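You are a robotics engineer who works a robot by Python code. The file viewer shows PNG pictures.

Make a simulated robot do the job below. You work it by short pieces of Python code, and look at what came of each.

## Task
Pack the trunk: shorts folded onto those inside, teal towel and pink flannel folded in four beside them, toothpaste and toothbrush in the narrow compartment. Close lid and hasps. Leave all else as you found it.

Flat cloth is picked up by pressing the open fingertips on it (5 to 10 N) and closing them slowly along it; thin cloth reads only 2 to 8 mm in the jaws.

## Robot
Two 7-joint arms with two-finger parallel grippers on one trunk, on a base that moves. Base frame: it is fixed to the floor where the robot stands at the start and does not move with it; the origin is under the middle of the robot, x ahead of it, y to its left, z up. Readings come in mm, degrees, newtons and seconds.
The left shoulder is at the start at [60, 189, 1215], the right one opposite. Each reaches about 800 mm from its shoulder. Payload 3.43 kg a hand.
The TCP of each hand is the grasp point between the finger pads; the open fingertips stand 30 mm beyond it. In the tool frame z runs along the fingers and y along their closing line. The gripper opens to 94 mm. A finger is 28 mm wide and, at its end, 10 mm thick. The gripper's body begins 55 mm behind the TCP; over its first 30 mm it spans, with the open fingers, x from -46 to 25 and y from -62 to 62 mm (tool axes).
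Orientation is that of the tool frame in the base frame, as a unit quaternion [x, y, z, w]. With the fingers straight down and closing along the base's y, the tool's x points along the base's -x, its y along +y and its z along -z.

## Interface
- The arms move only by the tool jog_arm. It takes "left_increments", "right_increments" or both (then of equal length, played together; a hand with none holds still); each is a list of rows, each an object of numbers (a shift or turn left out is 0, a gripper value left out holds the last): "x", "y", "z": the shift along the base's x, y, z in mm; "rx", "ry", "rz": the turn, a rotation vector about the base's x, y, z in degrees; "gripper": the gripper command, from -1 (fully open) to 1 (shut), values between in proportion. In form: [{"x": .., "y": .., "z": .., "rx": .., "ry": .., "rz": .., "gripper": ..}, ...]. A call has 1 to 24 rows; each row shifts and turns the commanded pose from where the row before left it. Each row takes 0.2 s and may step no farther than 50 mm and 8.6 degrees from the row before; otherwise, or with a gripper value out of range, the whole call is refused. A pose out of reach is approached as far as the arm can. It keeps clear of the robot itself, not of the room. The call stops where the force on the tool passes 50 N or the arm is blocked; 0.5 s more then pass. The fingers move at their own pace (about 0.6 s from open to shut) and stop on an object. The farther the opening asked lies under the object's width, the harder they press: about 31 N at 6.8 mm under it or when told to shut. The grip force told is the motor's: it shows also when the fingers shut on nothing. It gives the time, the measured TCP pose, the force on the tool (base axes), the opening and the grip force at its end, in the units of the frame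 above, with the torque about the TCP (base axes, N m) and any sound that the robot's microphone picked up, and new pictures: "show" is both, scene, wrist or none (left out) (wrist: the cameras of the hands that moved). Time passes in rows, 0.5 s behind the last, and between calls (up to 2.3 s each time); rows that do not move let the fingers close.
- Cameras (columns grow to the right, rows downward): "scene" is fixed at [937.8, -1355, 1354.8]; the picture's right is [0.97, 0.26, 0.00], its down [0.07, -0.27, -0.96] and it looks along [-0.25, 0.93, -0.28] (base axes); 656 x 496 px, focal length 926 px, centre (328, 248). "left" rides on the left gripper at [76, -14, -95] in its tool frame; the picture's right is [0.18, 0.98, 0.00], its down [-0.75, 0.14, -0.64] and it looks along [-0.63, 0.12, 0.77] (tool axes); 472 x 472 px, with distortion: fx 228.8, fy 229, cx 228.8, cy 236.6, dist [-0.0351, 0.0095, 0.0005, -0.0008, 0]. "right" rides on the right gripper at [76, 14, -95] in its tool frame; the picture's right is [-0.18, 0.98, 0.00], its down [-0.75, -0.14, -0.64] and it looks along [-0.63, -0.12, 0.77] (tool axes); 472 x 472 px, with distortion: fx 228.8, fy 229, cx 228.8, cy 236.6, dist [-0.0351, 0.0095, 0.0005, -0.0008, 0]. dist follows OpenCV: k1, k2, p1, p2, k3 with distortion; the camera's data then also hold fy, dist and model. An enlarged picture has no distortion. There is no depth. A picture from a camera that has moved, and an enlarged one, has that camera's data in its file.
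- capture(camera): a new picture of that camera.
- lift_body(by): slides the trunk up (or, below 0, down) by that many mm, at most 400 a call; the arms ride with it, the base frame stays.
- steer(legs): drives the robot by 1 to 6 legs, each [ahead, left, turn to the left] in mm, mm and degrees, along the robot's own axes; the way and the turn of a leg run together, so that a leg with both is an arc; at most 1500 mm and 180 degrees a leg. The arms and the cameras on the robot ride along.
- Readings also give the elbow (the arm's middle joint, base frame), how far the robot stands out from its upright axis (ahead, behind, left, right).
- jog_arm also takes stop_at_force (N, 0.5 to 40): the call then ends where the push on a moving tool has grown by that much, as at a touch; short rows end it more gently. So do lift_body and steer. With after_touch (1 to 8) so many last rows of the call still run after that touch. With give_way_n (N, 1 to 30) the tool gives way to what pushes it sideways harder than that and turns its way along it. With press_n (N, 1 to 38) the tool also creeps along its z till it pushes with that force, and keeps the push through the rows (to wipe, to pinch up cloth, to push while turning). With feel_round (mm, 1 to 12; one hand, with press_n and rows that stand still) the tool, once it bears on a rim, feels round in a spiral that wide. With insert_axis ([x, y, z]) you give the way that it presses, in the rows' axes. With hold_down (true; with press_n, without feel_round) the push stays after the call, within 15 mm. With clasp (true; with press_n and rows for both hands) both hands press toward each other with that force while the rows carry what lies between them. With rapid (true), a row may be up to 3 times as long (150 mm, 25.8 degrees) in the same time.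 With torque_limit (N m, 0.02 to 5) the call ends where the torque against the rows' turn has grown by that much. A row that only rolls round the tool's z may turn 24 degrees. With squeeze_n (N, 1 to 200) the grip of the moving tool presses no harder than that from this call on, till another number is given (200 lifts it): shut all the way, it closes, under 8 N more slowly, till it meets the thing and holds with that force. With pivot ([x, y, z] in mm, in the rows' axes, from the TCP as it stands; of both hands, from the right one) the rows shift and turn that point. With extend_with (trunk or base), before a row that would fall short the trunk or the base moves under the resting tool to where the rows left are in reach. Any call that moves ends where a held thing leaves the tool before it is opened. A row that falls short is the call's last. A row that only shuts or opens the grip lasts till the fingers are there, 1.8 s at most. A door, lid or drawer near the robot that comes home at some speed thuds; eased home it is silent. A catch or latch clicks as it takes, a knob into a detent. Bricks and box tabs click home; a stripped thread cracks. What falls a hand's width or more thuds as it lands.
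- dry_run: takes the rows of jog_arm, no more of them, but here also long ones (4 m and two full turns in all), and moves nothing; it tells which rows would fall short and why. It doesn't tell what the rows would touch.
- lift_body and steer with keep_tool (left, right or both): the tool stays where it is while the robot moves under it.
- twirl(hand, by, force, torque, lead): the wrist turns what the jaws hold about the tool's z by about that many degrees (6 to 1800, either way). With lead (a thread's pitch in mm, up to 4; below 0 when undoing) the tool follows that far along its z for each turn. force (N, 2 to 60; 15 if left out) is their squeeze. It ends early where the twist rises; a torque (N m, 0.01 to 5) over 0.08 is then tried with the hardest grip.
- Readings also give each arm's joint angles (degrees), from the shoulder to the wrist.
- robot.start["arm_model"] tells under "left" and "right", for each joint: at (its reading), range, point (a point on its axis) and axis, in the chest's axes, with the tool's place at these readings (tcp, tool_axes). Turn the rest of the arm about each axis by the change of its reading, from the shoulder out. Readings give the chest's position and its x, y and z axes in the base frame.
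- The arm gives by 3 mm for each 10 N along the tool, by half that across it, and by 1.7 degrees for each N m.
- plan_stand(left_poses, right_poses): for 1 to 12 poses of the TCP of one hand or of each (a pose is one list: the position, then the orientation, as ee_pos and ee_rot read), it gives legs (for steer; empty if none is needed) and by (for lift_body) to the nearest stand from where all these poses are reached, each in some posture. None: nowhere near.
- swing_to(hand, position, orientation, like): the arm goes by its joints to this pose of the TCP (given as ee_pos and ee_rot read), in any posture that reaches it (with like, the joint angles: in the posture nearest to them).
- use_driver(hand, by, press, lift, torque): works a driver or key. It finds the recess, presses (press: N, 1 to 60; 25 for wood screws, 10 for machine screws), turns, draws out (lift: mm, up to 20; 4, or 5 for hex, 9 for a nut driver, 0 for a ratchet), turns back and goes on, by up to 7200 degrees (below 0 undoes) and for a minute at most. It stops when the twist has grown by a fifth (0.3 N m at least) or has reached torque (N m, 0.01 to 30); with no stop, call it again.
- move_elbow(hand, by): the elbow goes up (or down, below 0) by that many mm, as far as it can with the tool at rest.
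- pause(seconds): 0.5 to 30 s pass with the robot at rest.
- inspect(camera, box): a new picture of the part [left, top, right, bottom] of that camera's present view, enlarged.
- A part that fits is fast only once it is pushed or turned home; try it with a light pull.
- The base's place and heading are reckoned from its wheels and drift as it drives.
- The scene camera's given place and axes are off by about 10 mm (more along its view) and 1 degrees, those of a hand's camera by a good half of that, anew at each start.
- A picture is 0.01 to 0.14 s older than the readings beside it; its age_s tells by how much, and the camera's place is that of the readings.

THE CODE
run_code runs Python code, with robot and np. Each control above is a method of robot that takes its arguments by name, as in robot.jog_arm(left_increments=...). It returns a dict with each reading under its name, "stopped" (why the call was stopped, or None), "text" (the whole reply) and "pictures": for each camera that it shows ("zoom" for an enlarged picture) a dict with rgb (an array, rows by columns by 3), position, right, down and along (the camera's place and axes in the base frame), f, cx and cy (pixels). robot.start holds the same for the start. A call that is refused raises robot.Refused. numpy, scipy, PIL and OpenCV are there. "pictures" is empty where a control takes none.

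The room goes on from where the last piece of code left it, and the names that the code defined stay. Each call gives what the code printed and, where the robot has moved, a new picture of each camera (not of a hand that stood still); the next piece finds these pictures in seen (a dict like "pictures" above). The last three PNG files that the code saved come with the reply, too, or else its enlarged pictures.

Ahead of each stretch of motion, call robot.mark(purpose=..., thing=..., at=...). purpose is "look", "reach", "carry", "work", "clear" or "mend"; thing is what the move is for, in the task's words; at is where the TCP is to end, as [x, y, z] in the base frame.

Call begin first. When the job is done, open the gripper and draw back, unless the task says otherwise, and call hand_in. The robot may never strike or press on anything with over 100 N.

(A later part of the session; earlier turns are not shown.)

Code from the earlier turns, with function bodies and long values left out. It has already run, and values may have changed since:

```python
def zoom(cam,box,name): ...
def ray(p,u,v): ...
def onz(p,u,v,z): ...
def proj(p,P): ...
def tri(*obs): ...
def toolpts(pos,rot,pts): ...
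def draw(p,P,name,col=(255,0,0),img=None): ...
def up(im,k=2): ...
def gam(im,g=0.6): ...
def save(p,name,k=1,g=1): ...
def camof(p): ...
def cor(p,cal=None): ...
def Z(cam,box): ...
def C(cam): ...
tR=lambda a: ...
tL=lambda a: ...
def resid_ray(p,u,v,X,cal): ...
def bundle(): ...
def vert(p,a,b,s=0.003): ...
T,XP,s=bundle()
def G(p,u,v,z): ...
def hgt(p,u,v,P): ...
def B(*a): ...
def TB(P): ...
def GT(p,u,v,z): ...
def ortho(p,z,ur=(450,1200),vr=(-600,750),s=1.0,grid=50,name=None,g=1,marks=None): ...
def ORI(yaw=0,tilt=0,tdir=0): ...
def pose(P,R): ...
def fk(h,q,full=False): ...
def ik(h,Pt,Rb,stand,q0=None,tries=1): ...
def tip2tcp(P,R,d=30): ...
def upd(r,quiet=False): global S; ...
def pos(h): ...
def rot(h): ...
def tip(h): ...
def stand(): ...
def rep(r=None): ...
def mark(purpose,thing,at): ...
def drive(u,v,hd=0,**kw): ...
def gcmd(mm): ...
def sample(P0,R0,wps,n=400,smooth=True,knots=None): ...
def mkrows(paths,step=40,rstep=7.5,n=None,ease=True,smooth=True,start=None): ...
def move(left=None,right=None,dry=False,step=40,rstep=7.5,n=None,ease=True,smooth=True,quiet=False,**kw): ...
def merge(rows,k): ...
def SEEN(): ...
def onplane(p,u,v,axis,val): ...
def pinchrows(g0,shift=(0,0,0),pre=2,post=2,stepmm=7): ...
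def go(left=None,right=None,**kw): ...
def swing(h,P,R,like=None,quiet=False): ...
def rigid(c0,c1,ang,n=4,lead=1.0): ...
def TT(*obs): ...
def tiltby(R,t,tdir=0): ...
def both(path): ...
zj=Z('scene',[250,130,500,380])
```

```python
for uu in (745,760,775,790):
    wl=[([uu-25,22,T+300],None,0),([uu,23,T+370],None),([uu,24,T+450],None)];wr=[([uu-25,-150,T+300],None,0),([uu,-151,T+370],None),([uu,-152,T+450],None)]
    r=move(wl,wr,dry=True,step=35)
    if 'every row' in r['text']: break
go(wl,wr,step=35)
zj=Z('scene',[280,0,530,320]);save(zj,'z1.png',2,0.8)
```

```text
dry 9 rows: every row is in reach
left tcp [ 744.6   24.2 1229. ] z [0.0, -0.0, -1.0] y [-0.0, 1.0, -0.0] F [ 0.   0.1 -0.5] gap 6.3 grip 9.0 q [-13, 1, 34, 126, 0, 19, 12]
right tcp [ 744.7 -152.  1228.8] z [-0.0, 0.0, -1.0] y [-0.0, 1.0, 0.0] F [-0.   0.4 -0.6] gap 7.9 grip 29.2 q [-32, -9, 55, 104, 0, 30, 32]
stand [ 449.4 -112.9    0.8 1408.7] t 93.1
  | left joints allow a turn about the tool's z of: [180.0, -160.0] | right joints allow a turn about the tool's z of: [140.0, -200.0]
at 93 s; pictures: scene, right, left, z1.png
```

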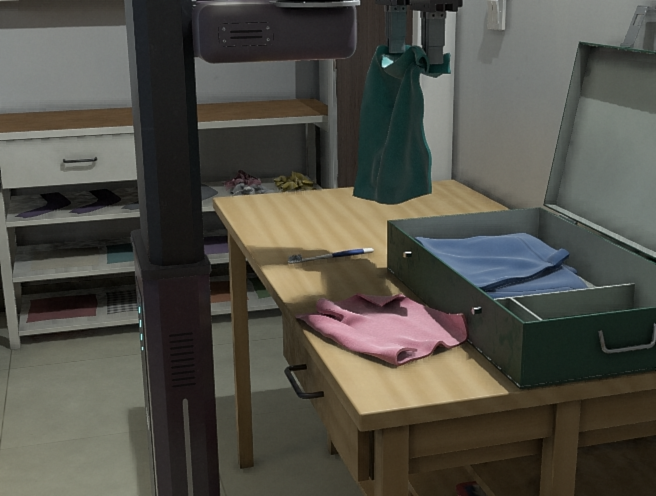

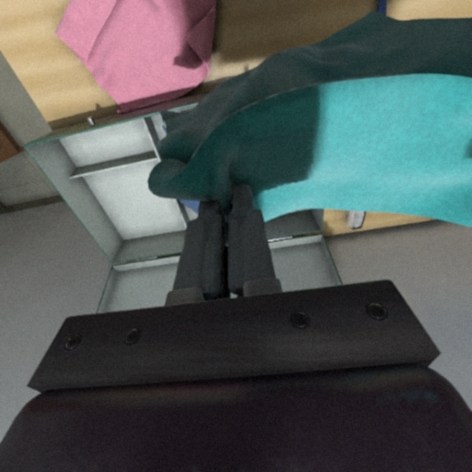

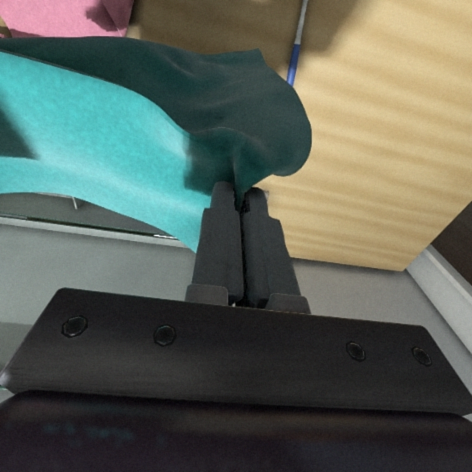

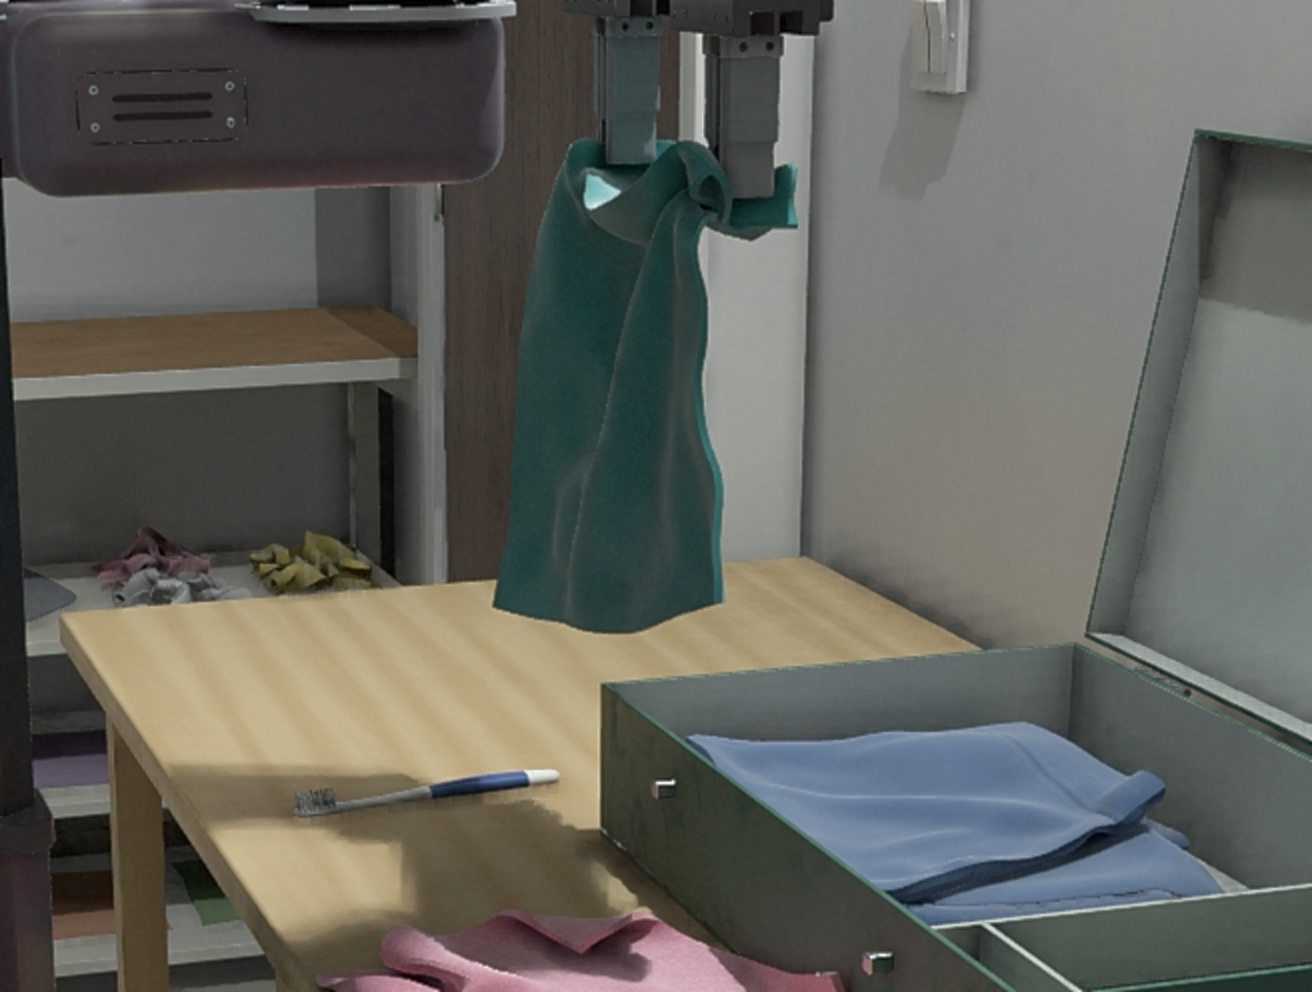

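```python
SEEN();R10=seen['right'];L10=seen['left']
print('bottom-left',TT((zj,494/2,606/2),(L10,260,49)),TT((zj,494/2,606/2),(R10,378,13)))
print('bottom-right',TT((zj,721/2,600/2),(R10,162,111)),onplane(zj,721/2,600/2,1,-200)-[0,0,T])
print('bottom mid',onplane(zj,615/2,633/2,1,-120)-[0,0,T])
print('tips',onplane(zj,630/2,163/2,1,10)-[0,0,T],onplane(zj,750/2,197/2,1,-166)-[0,0,T])
zz=Z('scene',[365,25,465,100]);save(zz,'z1.png',2,0.6)
zz2=Z('right',[120,0,400,240]);save(zz2,'z2.png',2,0.5)
```

```text
bottom-left (array([674.,  45., 147.]), [5.0, 5.0]) (array([673.,  52., 147.]), [7.8, 7.8])
bottom-right (array([ 717., -235.,  211.]), [3.5, 3.5]) [ 734.4 -200.   202.9]
bottom mid [ 701.4 -120.   167.5]
tips [754.8  10.  420.2] [ 760.4 -166.   416.5]
at 96 s; pictures: z1.png, z2.png
```

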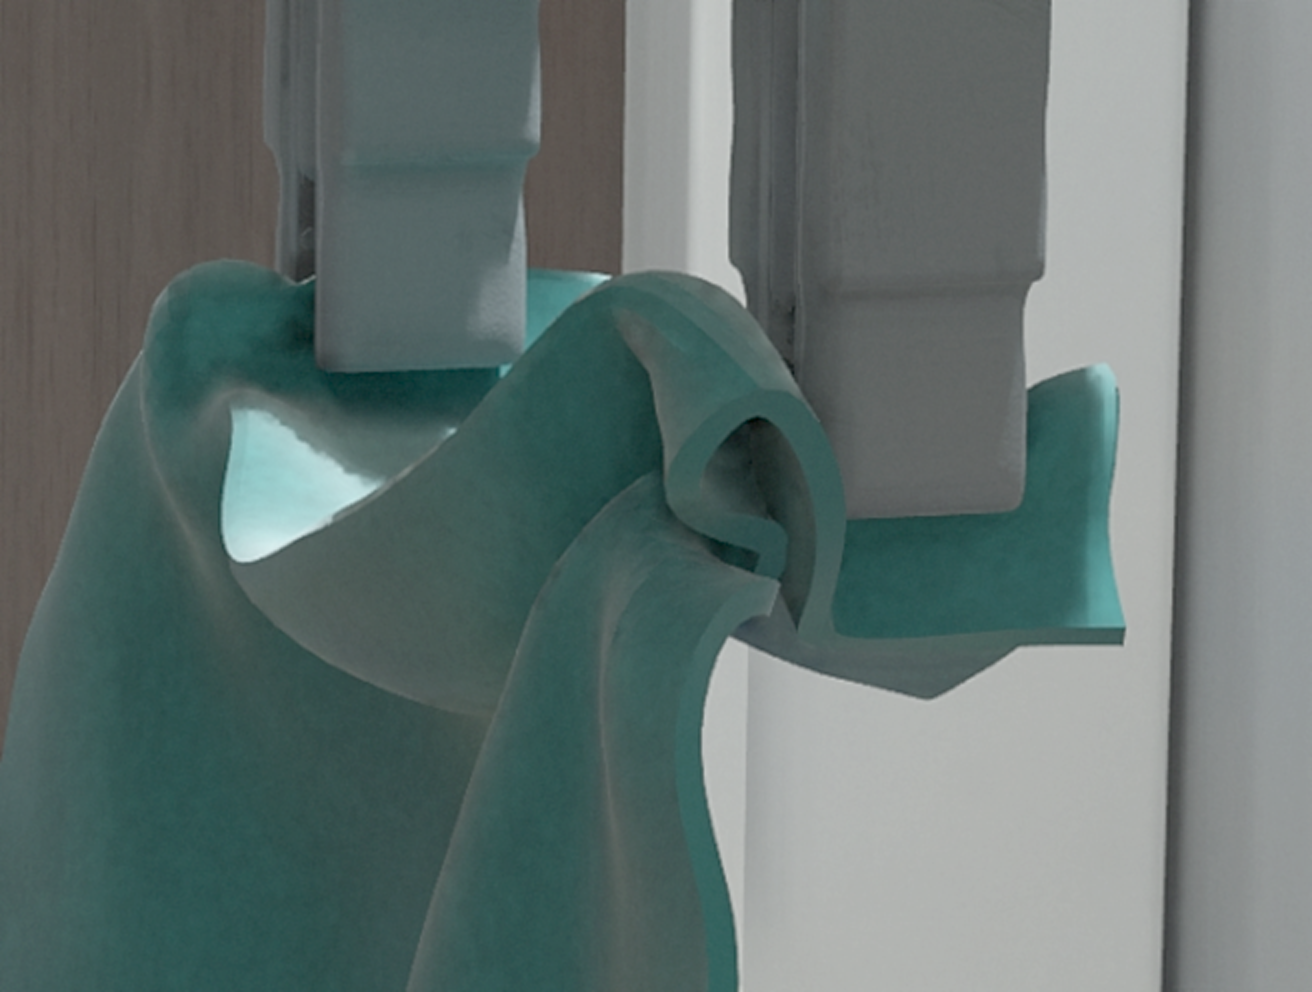

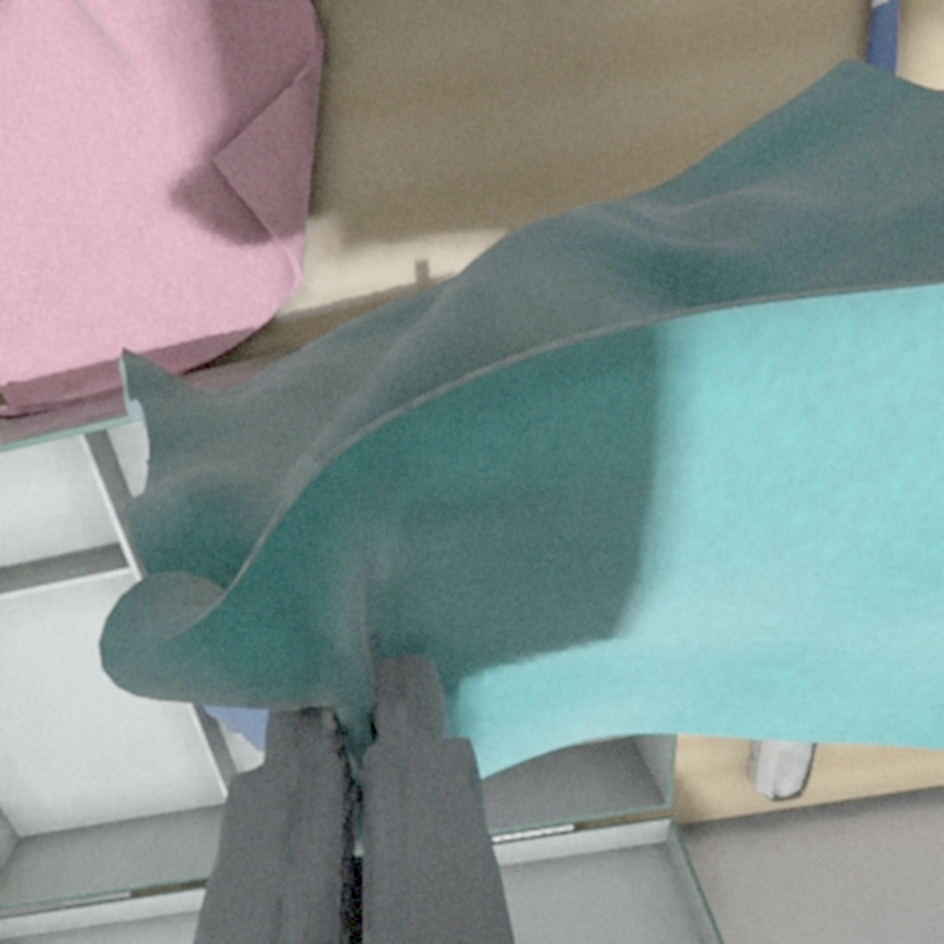

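```python
mark('carry','teal towel',[865,490,T+45])
drive(335,380,0)
upd(robot.lift_body(by=-125))
zj=Z('scene',[200,20,450,280]);save(zj,'z1.png',2,0.8)
```

```text
left tcp [ 626.8  504.2 1229.2] z [0.0, -0.0, -1.0] y [-0.01, 1.0, -0.0] F [-0.1  0.7 -0.2] gap 6.3 grip 9.4 q [-13, 1, 34, 126, 0, 20, 12]
right tcp [ 627.6  327.6 1228.4] z [-0.0, -0.0, -1.0] y [-0.01, 1.0, -0.0] F [ 0.2  0.9 -0.2] gap 7.9 grip 28.7 q [-32, -9, 55, 104, 0, 30, 32]
stand [ 327.6  359.9    0.7 1408.5] t 98.8
left tcp [ 627.2  501.6 1105. ] z [0.0, 0.0, -1.0] y [-0.01, 1.0, 0.0] F [-0.1  0.  -0.3] gap 6.3 grip 9.3 q [-13, 1, 34, 126, 0, 19, 12]
right tcp [ 628.2  325.1 1103.8] z [-0.0, 0.0, -1.0] y [-0.01, 1.0, 0.0] F [ 0.3  0.4 -0.4] gap 7.9 grip 29.0 q [-32, -9, 55, 104, 0, 30, 32]
stand [ 327.6  359.4    0.7 1284.6] t 101.0
at 101 s; pictures: scene, right, left, z1.png
```

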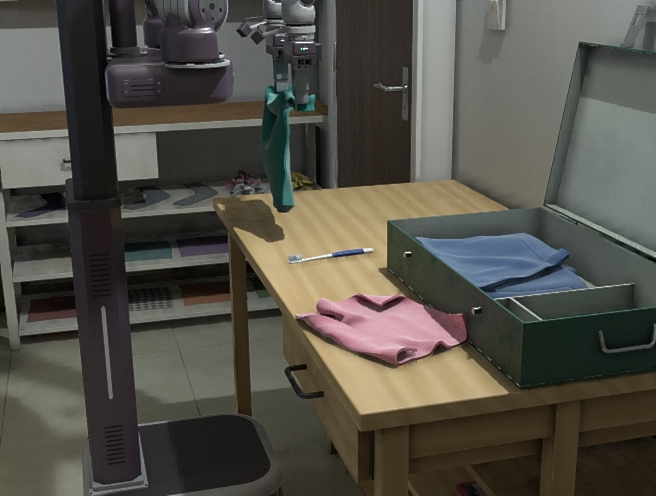

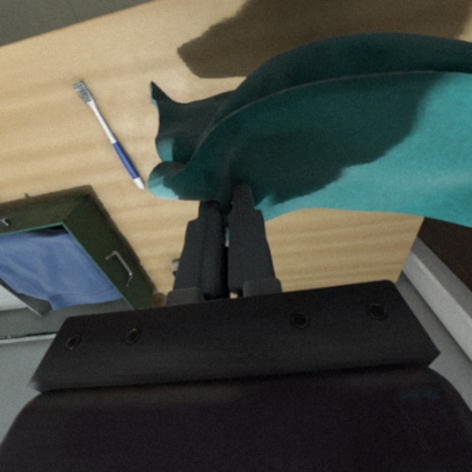

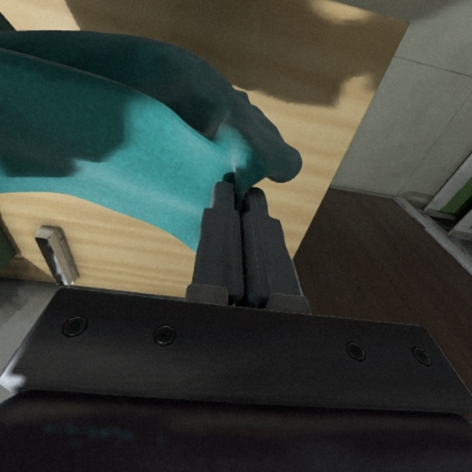

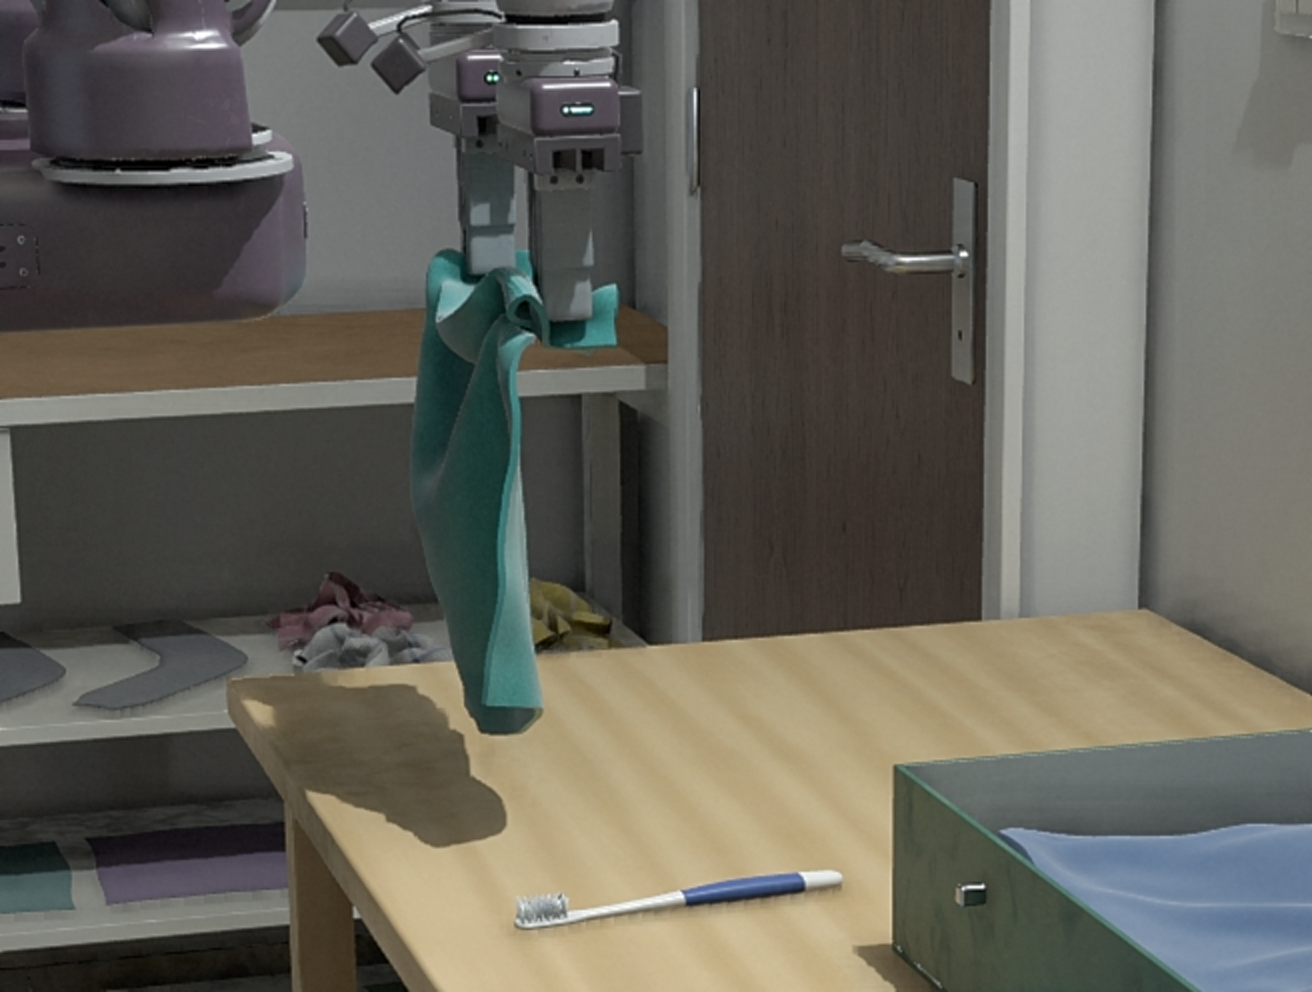

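```python
path=[(665,272),(725,222),(800,130),(850,55),(880,18)]
go([([u,498,T+30+z],ORI(0)) for u,z in path],[([u,322,T+30+z+4],ORI(0)) for u,z in path],step=30)
zj=Z('scene',[210,110,450,280]);save(zj,'z1.png',2,0.8)
```

```text
left tcp [880.3 497.7 826. ] z [-0.0, -0.0, -1.0] y [0.0, 1.0, -0.0] F [-0.2 -0.3  0. ] gap 6.3 grip 8.9 q [-7, 86, 15, 44, 0, 36, 6]
right tcp [880.1 321.5 830.2] z [-0.0, 0.0, -1.0] y [0.0, 1.0, 0.0] F [ 0.1  0.8 -0.1] gap 7.6 grip 27.9 q [-16, 86, 21, 31, 0, 42, 17]
stand [ 327.6  359.4    0.7 1282.9] t 106.5
  | left joints allow a turn about the tool's z of: [170.0, -160.0] | right joints allow a turn about the tool's z of: [150.0, -190.0]
at 107 s; pictures: scene, right, left, z1.png
```

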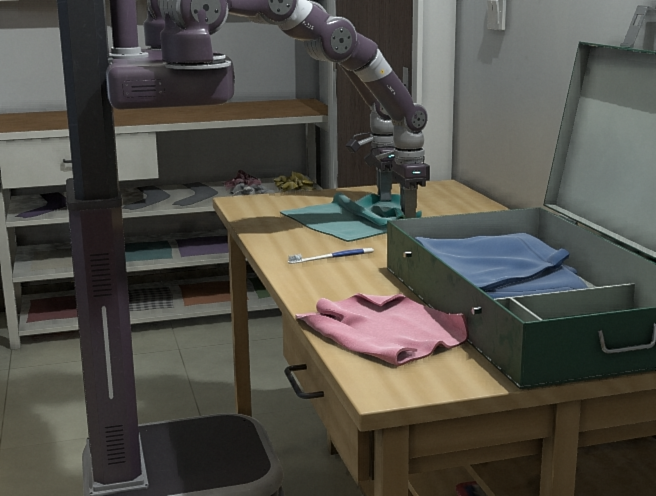

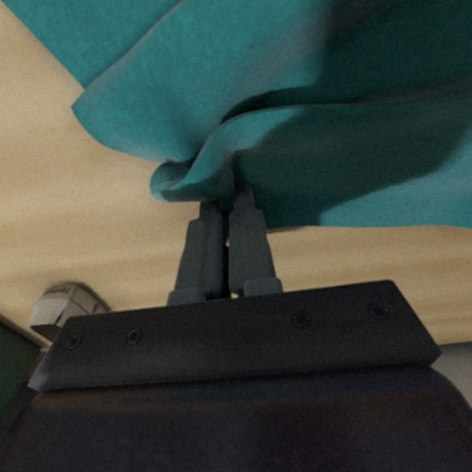

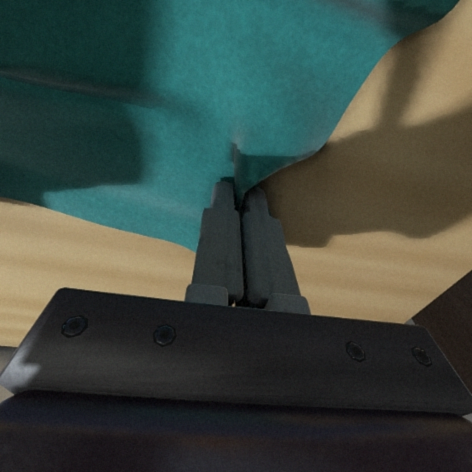

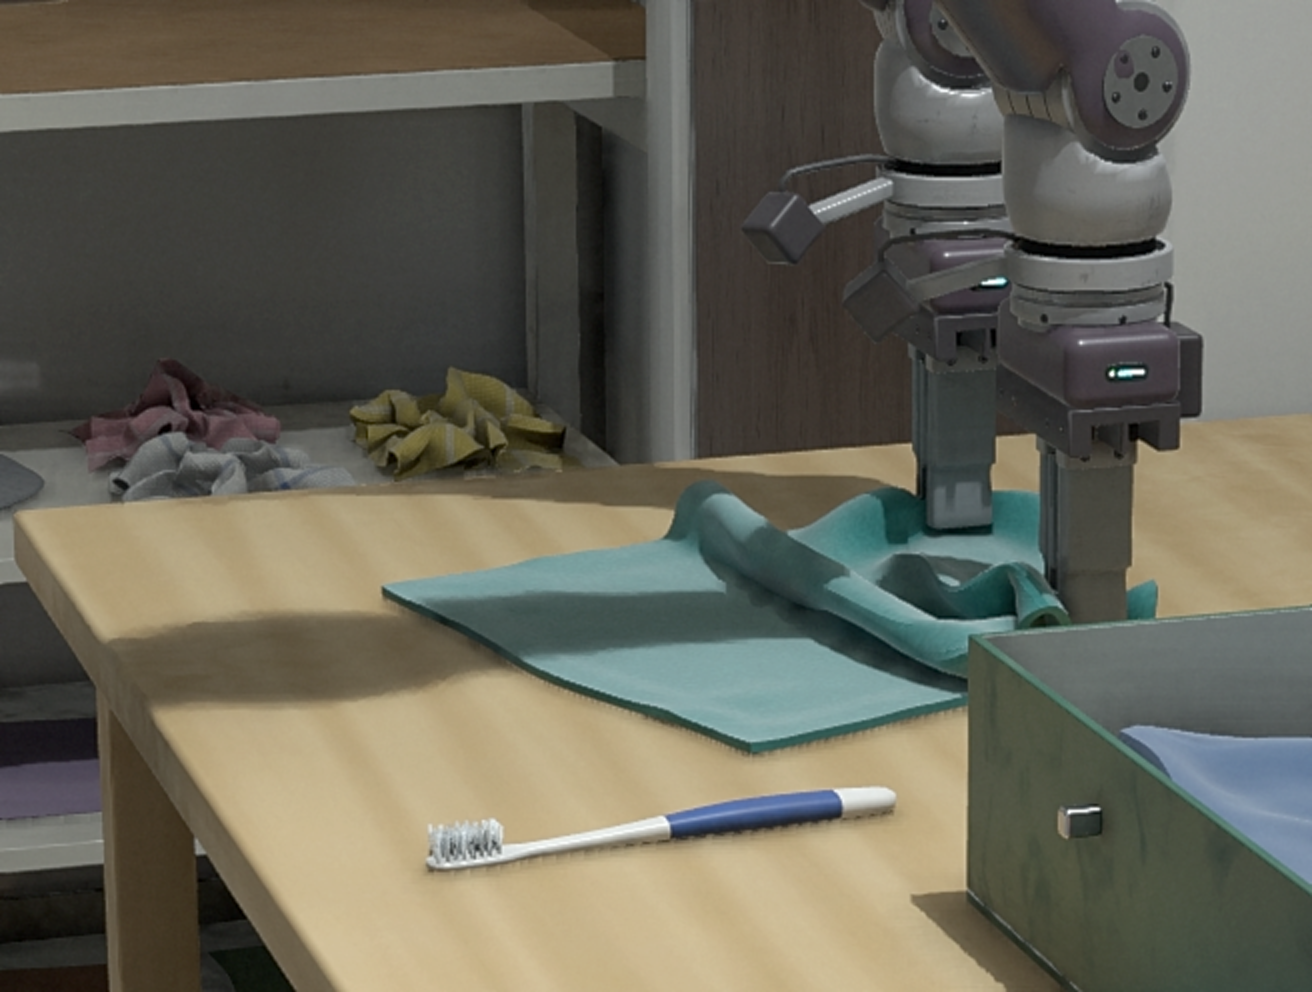

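```python
path=[(895,80,4),(925,105,8),(950,60,12),(968,20,14)]
wl=[(tip2tcp([u,498,T+z],ORI(0,t)),ORI(0,t)) for u,z,t in path];wr=[(tip2tcp([u+8,322,T+z+4],ORI(0,t)),ORI(0,t)) for u,z,t in path]
go(wl,wr,step=25)
zj=Z('scene',[250,130,480,270]);save(zj,'z1.png',2,0.8)
```

```text
Traceback (most recent call last):
  File "code63", line 4, in <module>
    go(wl,wr,step=25)
    ~~^^^^^^^^^^^^^^^
  File "code28", line 8, in go
    raise RuntimeError('not run: '+r['text'])
RuntimeError: not run: right hand would fall short: row 9 (row 9: the arm is stretched; short by 11.0 mm and 0.0 degrees; the last pose is in reach with the trunk moved by -50.0 mm; with extend_with the robot looks for a place from which the rows are in reach)
at 107 s; pictures: scene
```

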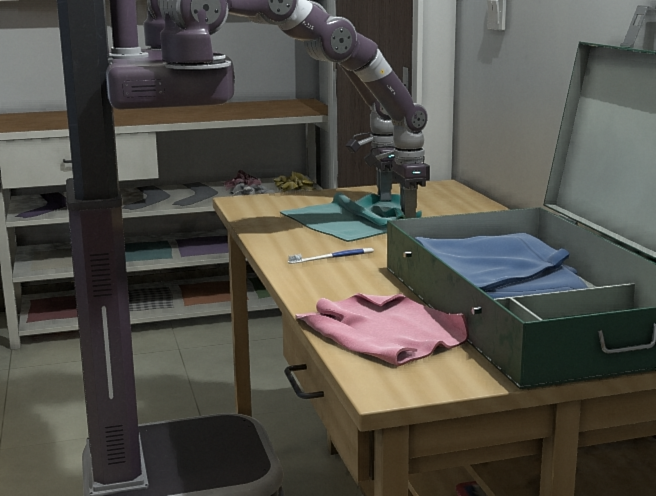

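```python
path=[(895,80,5),(925,105,11),(948,60,16),(962,22,19)]
wl=[(tip2tcp([u,498,T+z],ORI(0,t)),ORI(0,t)) for u,z,t in path];wr=[(tip2tcp([u+4,322,T+z+4],ORI(0,t)),ORI(0,t)) for u,z,t in path]
go(wl,wr,step=25)
zj=Z('scene',[250,130,480,270]);save(zj,'z1.png',2,0.8)
```

```text
left tcp [952.6 498.5 829.6] z [0.33, -0.0, -0.95] y [0.0, 1.0, -0.0] F [-0.3  0.2  0.2] gap 6.3 grip 9.3 q [-7, 88, 15, 38, -6, 19, 11]
right tcp [956.6 323.  834.1] z [0.33, -0.0, -0.95] y [0.0, 1.0, -0.0] F [ 0.4  0.8 -0.1] gap 7.3 grip 28.6 q [-16, 92, 18, 24, -12, 29, 26]
stand [ 327.6  359.4    0.7 1282.9] t 109.7
  | left joints allow a turn about the tool's z of: [180.0, -160.0] | right joints allow a turn about the tool's z of: [150.0, -200.0]
at 110 s; pictures: scene, right, left, z1.png
```

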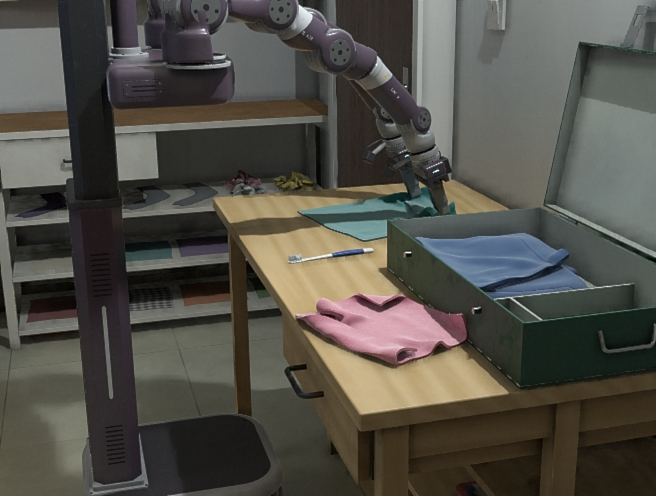

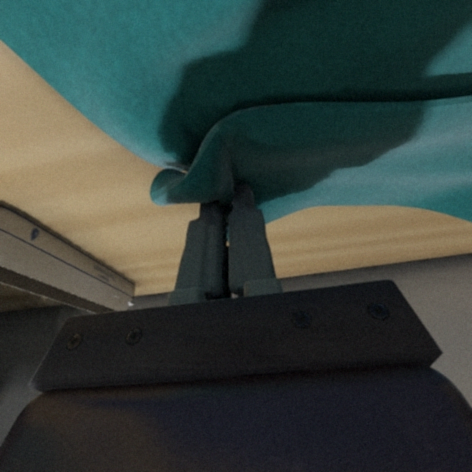

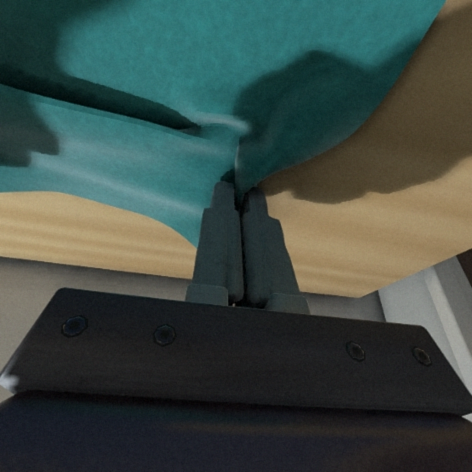

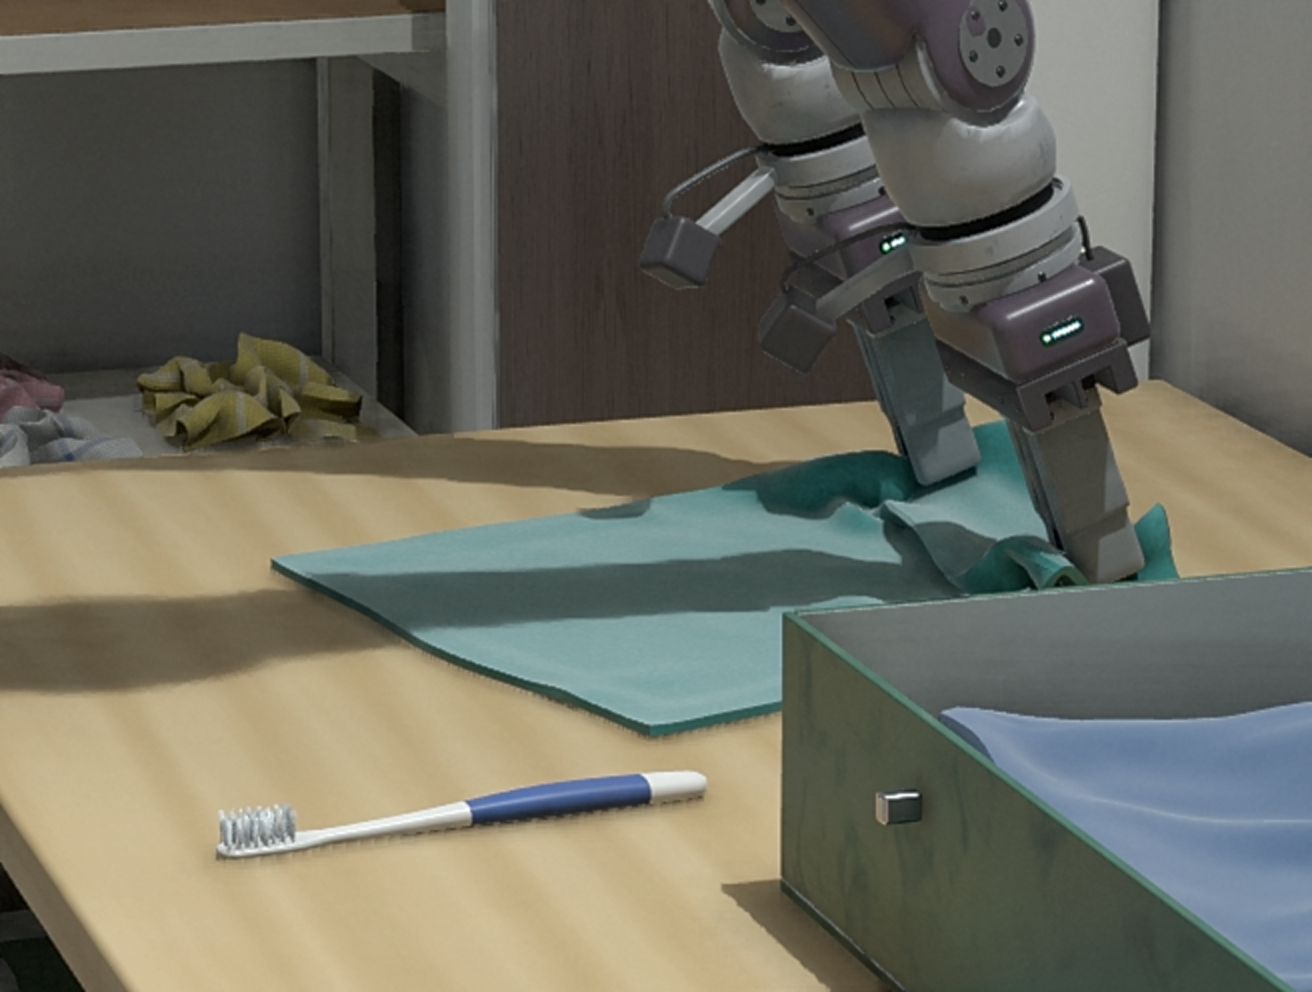

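```python
mark('clear','teal towel',[800,510,T+240])
go([(pos('left')+[-3,0,-9],None)],[(pos('right')+[-5,0,-8],None)],n=2,quiet=True)
go([(pos('left')+[0,18,0],None,50)],[(pos('right')+[0,-18,0],None,50)],n=3,quiet=True)
go([(pos('left')+[-18,0,55],None),([800,530,T+250],ORI(45),80)],[(pos('right')+[-18,0,55],None),([800,280,T+250],ORI(45),80)])
zj=Z('scene',[250,130,480,270]);save(zj,'z1.png',2,0.8)
R11=C('right');L11=C('left')
a=ortho(R11,T+5,ur=(620,1080),vr=(150,620),s=1.6,g=0.7)
b=ortho(L11,T+5,ur=(620,1080),vr=(200,670),s=1.6,g=0.7)
save(np.hstack([b,a]),'z2.png')
```

```text
left tcp [ 799.4  530.  1029.8] z [-0.0, -0.0, -1.0] y [-0.71, 0.71, 0.0] F [-0.3  0.4  0.2] gap 79.9 grip 0.0 q [-4, 33, 32, 84, 0, 30, 48]
right tcp [ 799.5  280.4 1029.6] z [-0.0, 0.0, -1.0] y [-0.71, 0.71, 0.0] F [ 0.2  0.1 -0.3] gap 80.2 grip 0.1 q [-14, 28, 43, 75, 0, 34, -30]
stand [ 327.6  359.4    0.7 1282.9] t 114.7
  | left joints allow a turn about the tool's z of: [220.0, -120.0] | right joints allow a turn about the tool's z of: [200.0, -140.0]
at 115 s; pictures: scene, right, left, z1.png, z2.png
```

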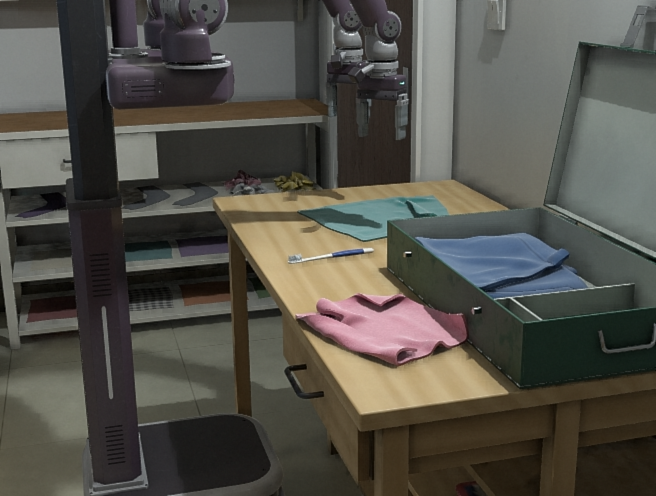

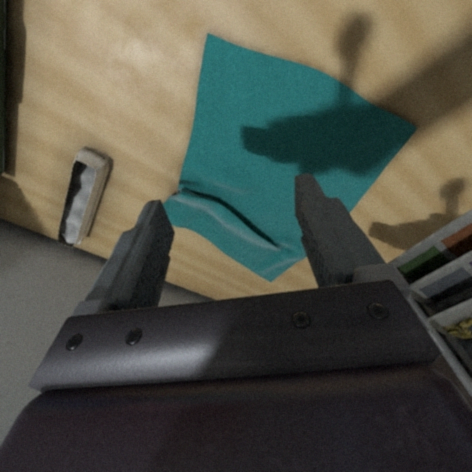

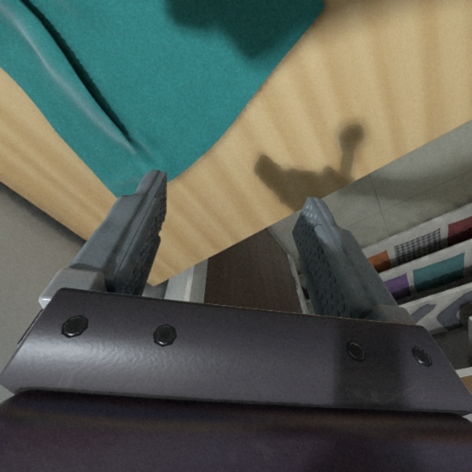

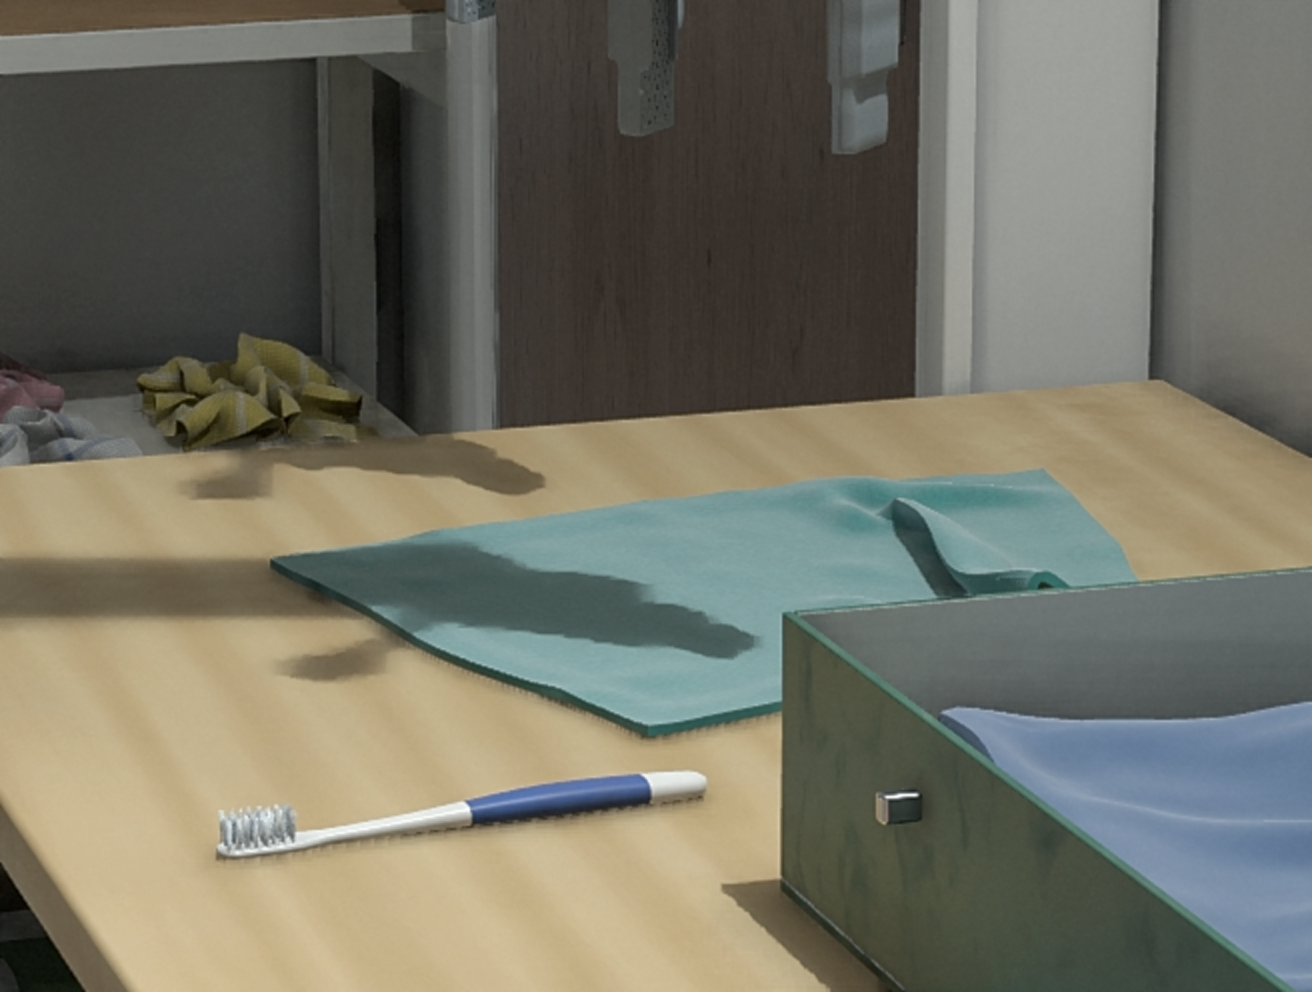

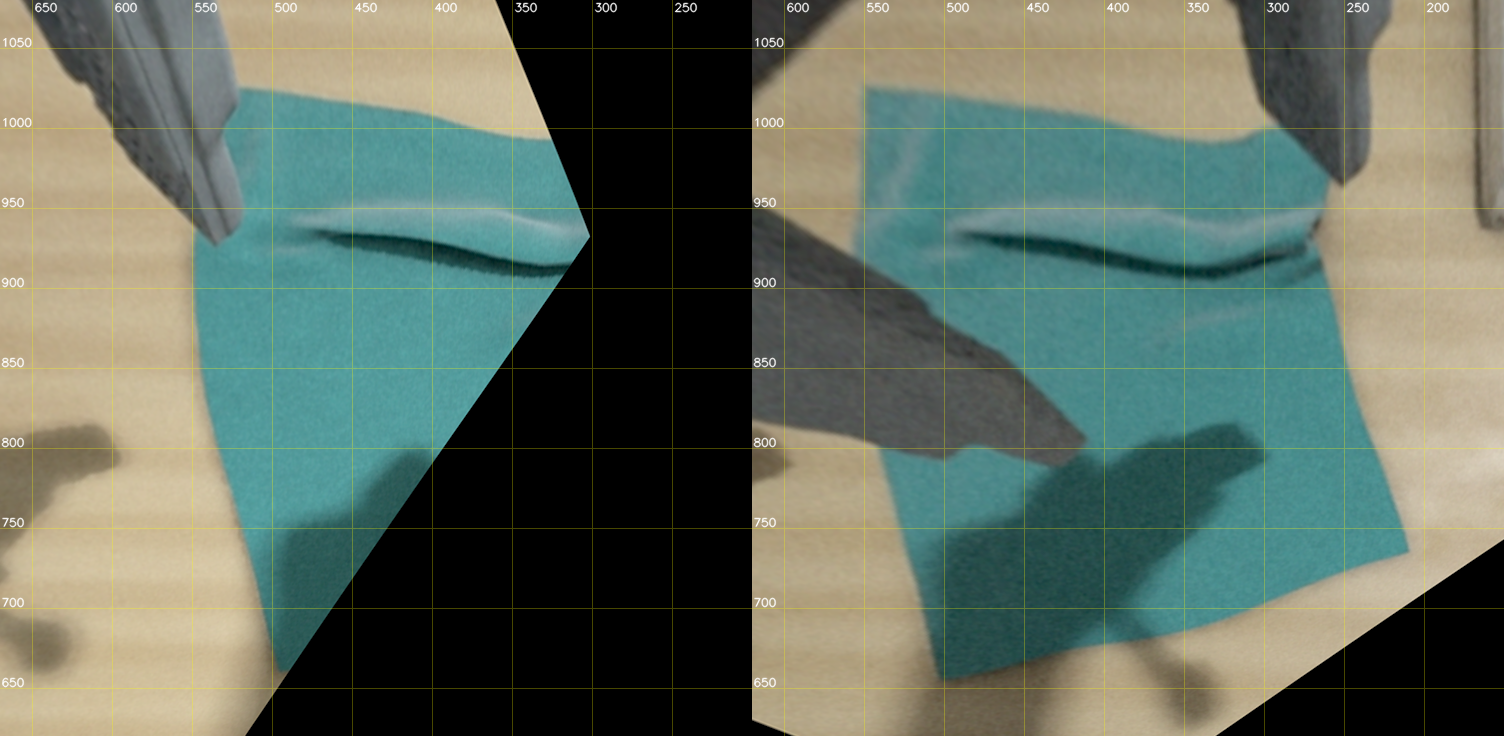

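```python
e1=np.array([.964,.264,0]);e2=np.array([-.264,.964,0])
Dc=np.array([653,498,T]);Cc=np.array([735,210,T])
gl=Dc+21*e1-38*e2;gr=Cc+21*e1+38*e2
Ry=ORI(15)
mark('reach','teal towel',gl+[0,0,35])
go([(gl+[0,0,95],Ry,50)],[(gr+[0,0,95],Ry,50)])
R12=C('right');L12=C('left')
a=ortho(R12,T+4,ur=(680,880),vr=(150,370),s=3,g=0.7,marks=[gr])
b=ortho(L12,T+4,ur=(600,800),vr=(350,570),s=3,g=0.7,marks=[gl])
save(np.hstack([b,a]),'z2.png')
```

```text
left tcp [682.8 467.6 873.5] z [-0.0, 0.0, -1.0] y [-0.26, 0.97, 0.0] F [ 0.  -0.1  0. ] gap 49.8 grip 0.2 q [-17, 44, 51, 84, -10, 2, 41]
right tcp [746.  251.5 874.7] z [-0.0, -0.0, -1.0] y [-0.26, 0.96, -0.0] F [0.2 0.3 0. ] gap 50.2 grip 0.1 q [-12, 44, 54, 68, 0, 13, -2]
stand [ 327.6  359.4    0.7 1281. ] t 117.3
  | left joints allow a turn about the tool's z of: [360.0, -300.0] | right joints allow a turn about the tool's z of: [170.0, -170.0]
at 117 s; pictures: scene, right, left, z2.png
```

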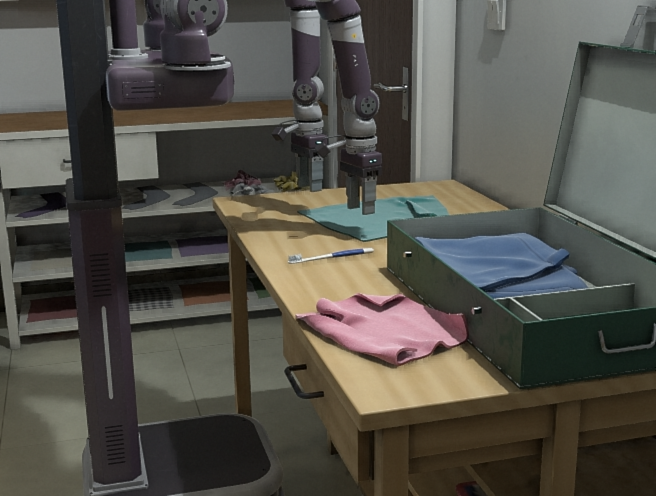

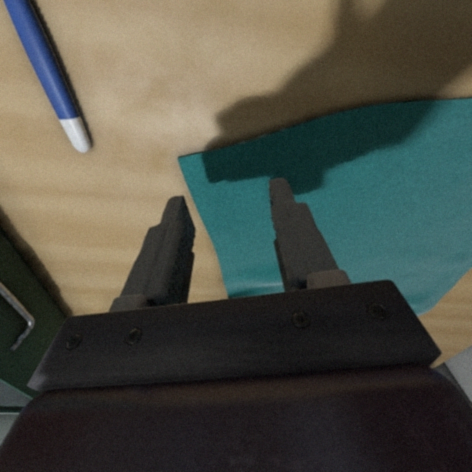

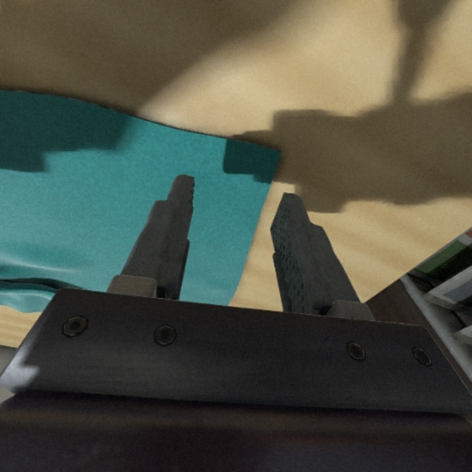

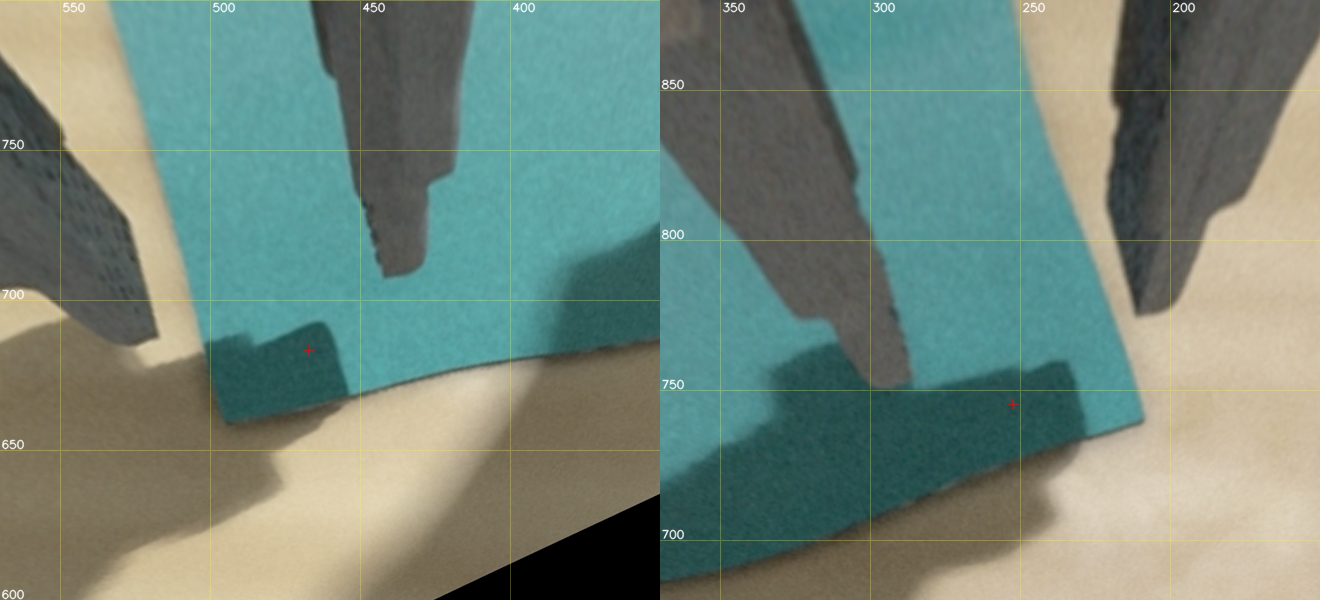

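```python
Dc=np.array([659,495,T]);Cc=np.array([740,209,T])
gl=Dc+20*e1-38*e2;gr=Cc+20*e1+38*e2
go([(gl+[0,0,41],Ry)],[(gr+[0,0,42],Ry)],step=25,quiet=True)
r=upd(robot.jog_arm(left_increments=pinchrows(50,-21*e2,pre=6),right_increments=pinchrows(50,21*e2,pre=6),press_n=7))
print(tip('left'),tip('right'))
zj=Z('scene',[250,130,480,270]);save(zj,'z1.png',2,0.8)
```

```text
left tcp [694.5 442.9 813.2] z [0.0, 0.0, -1.0] y [-0.26, 0.97, 0.0] F [-1.3  0.6  7.8] gap 4.6 grip 31.0 q [-20, 60, 44, 74, -10, 2, 44]
right tcp [744.  271.8 818.6] z [0.01, -0.01, -1.0] y [-0.26, 0.97, -0.01] F [ 0.9 -1.5  6.9] gap 4.6 grip 31.0 q [-15, 57, 52, 59, -2, 12, 3]
stand [ 327.6  359.4    0.7 1281. ] t 121.9
  | left joints allow a turn about the tool's z of: [360.0, -300.0] | right joints allow a turn about the tool's z of: [170.0, -170.0]
[694.5 443.  783.2] [744.2 271.6 788.6]
at 122 s; pictures: scene, right, left, z1.png
```

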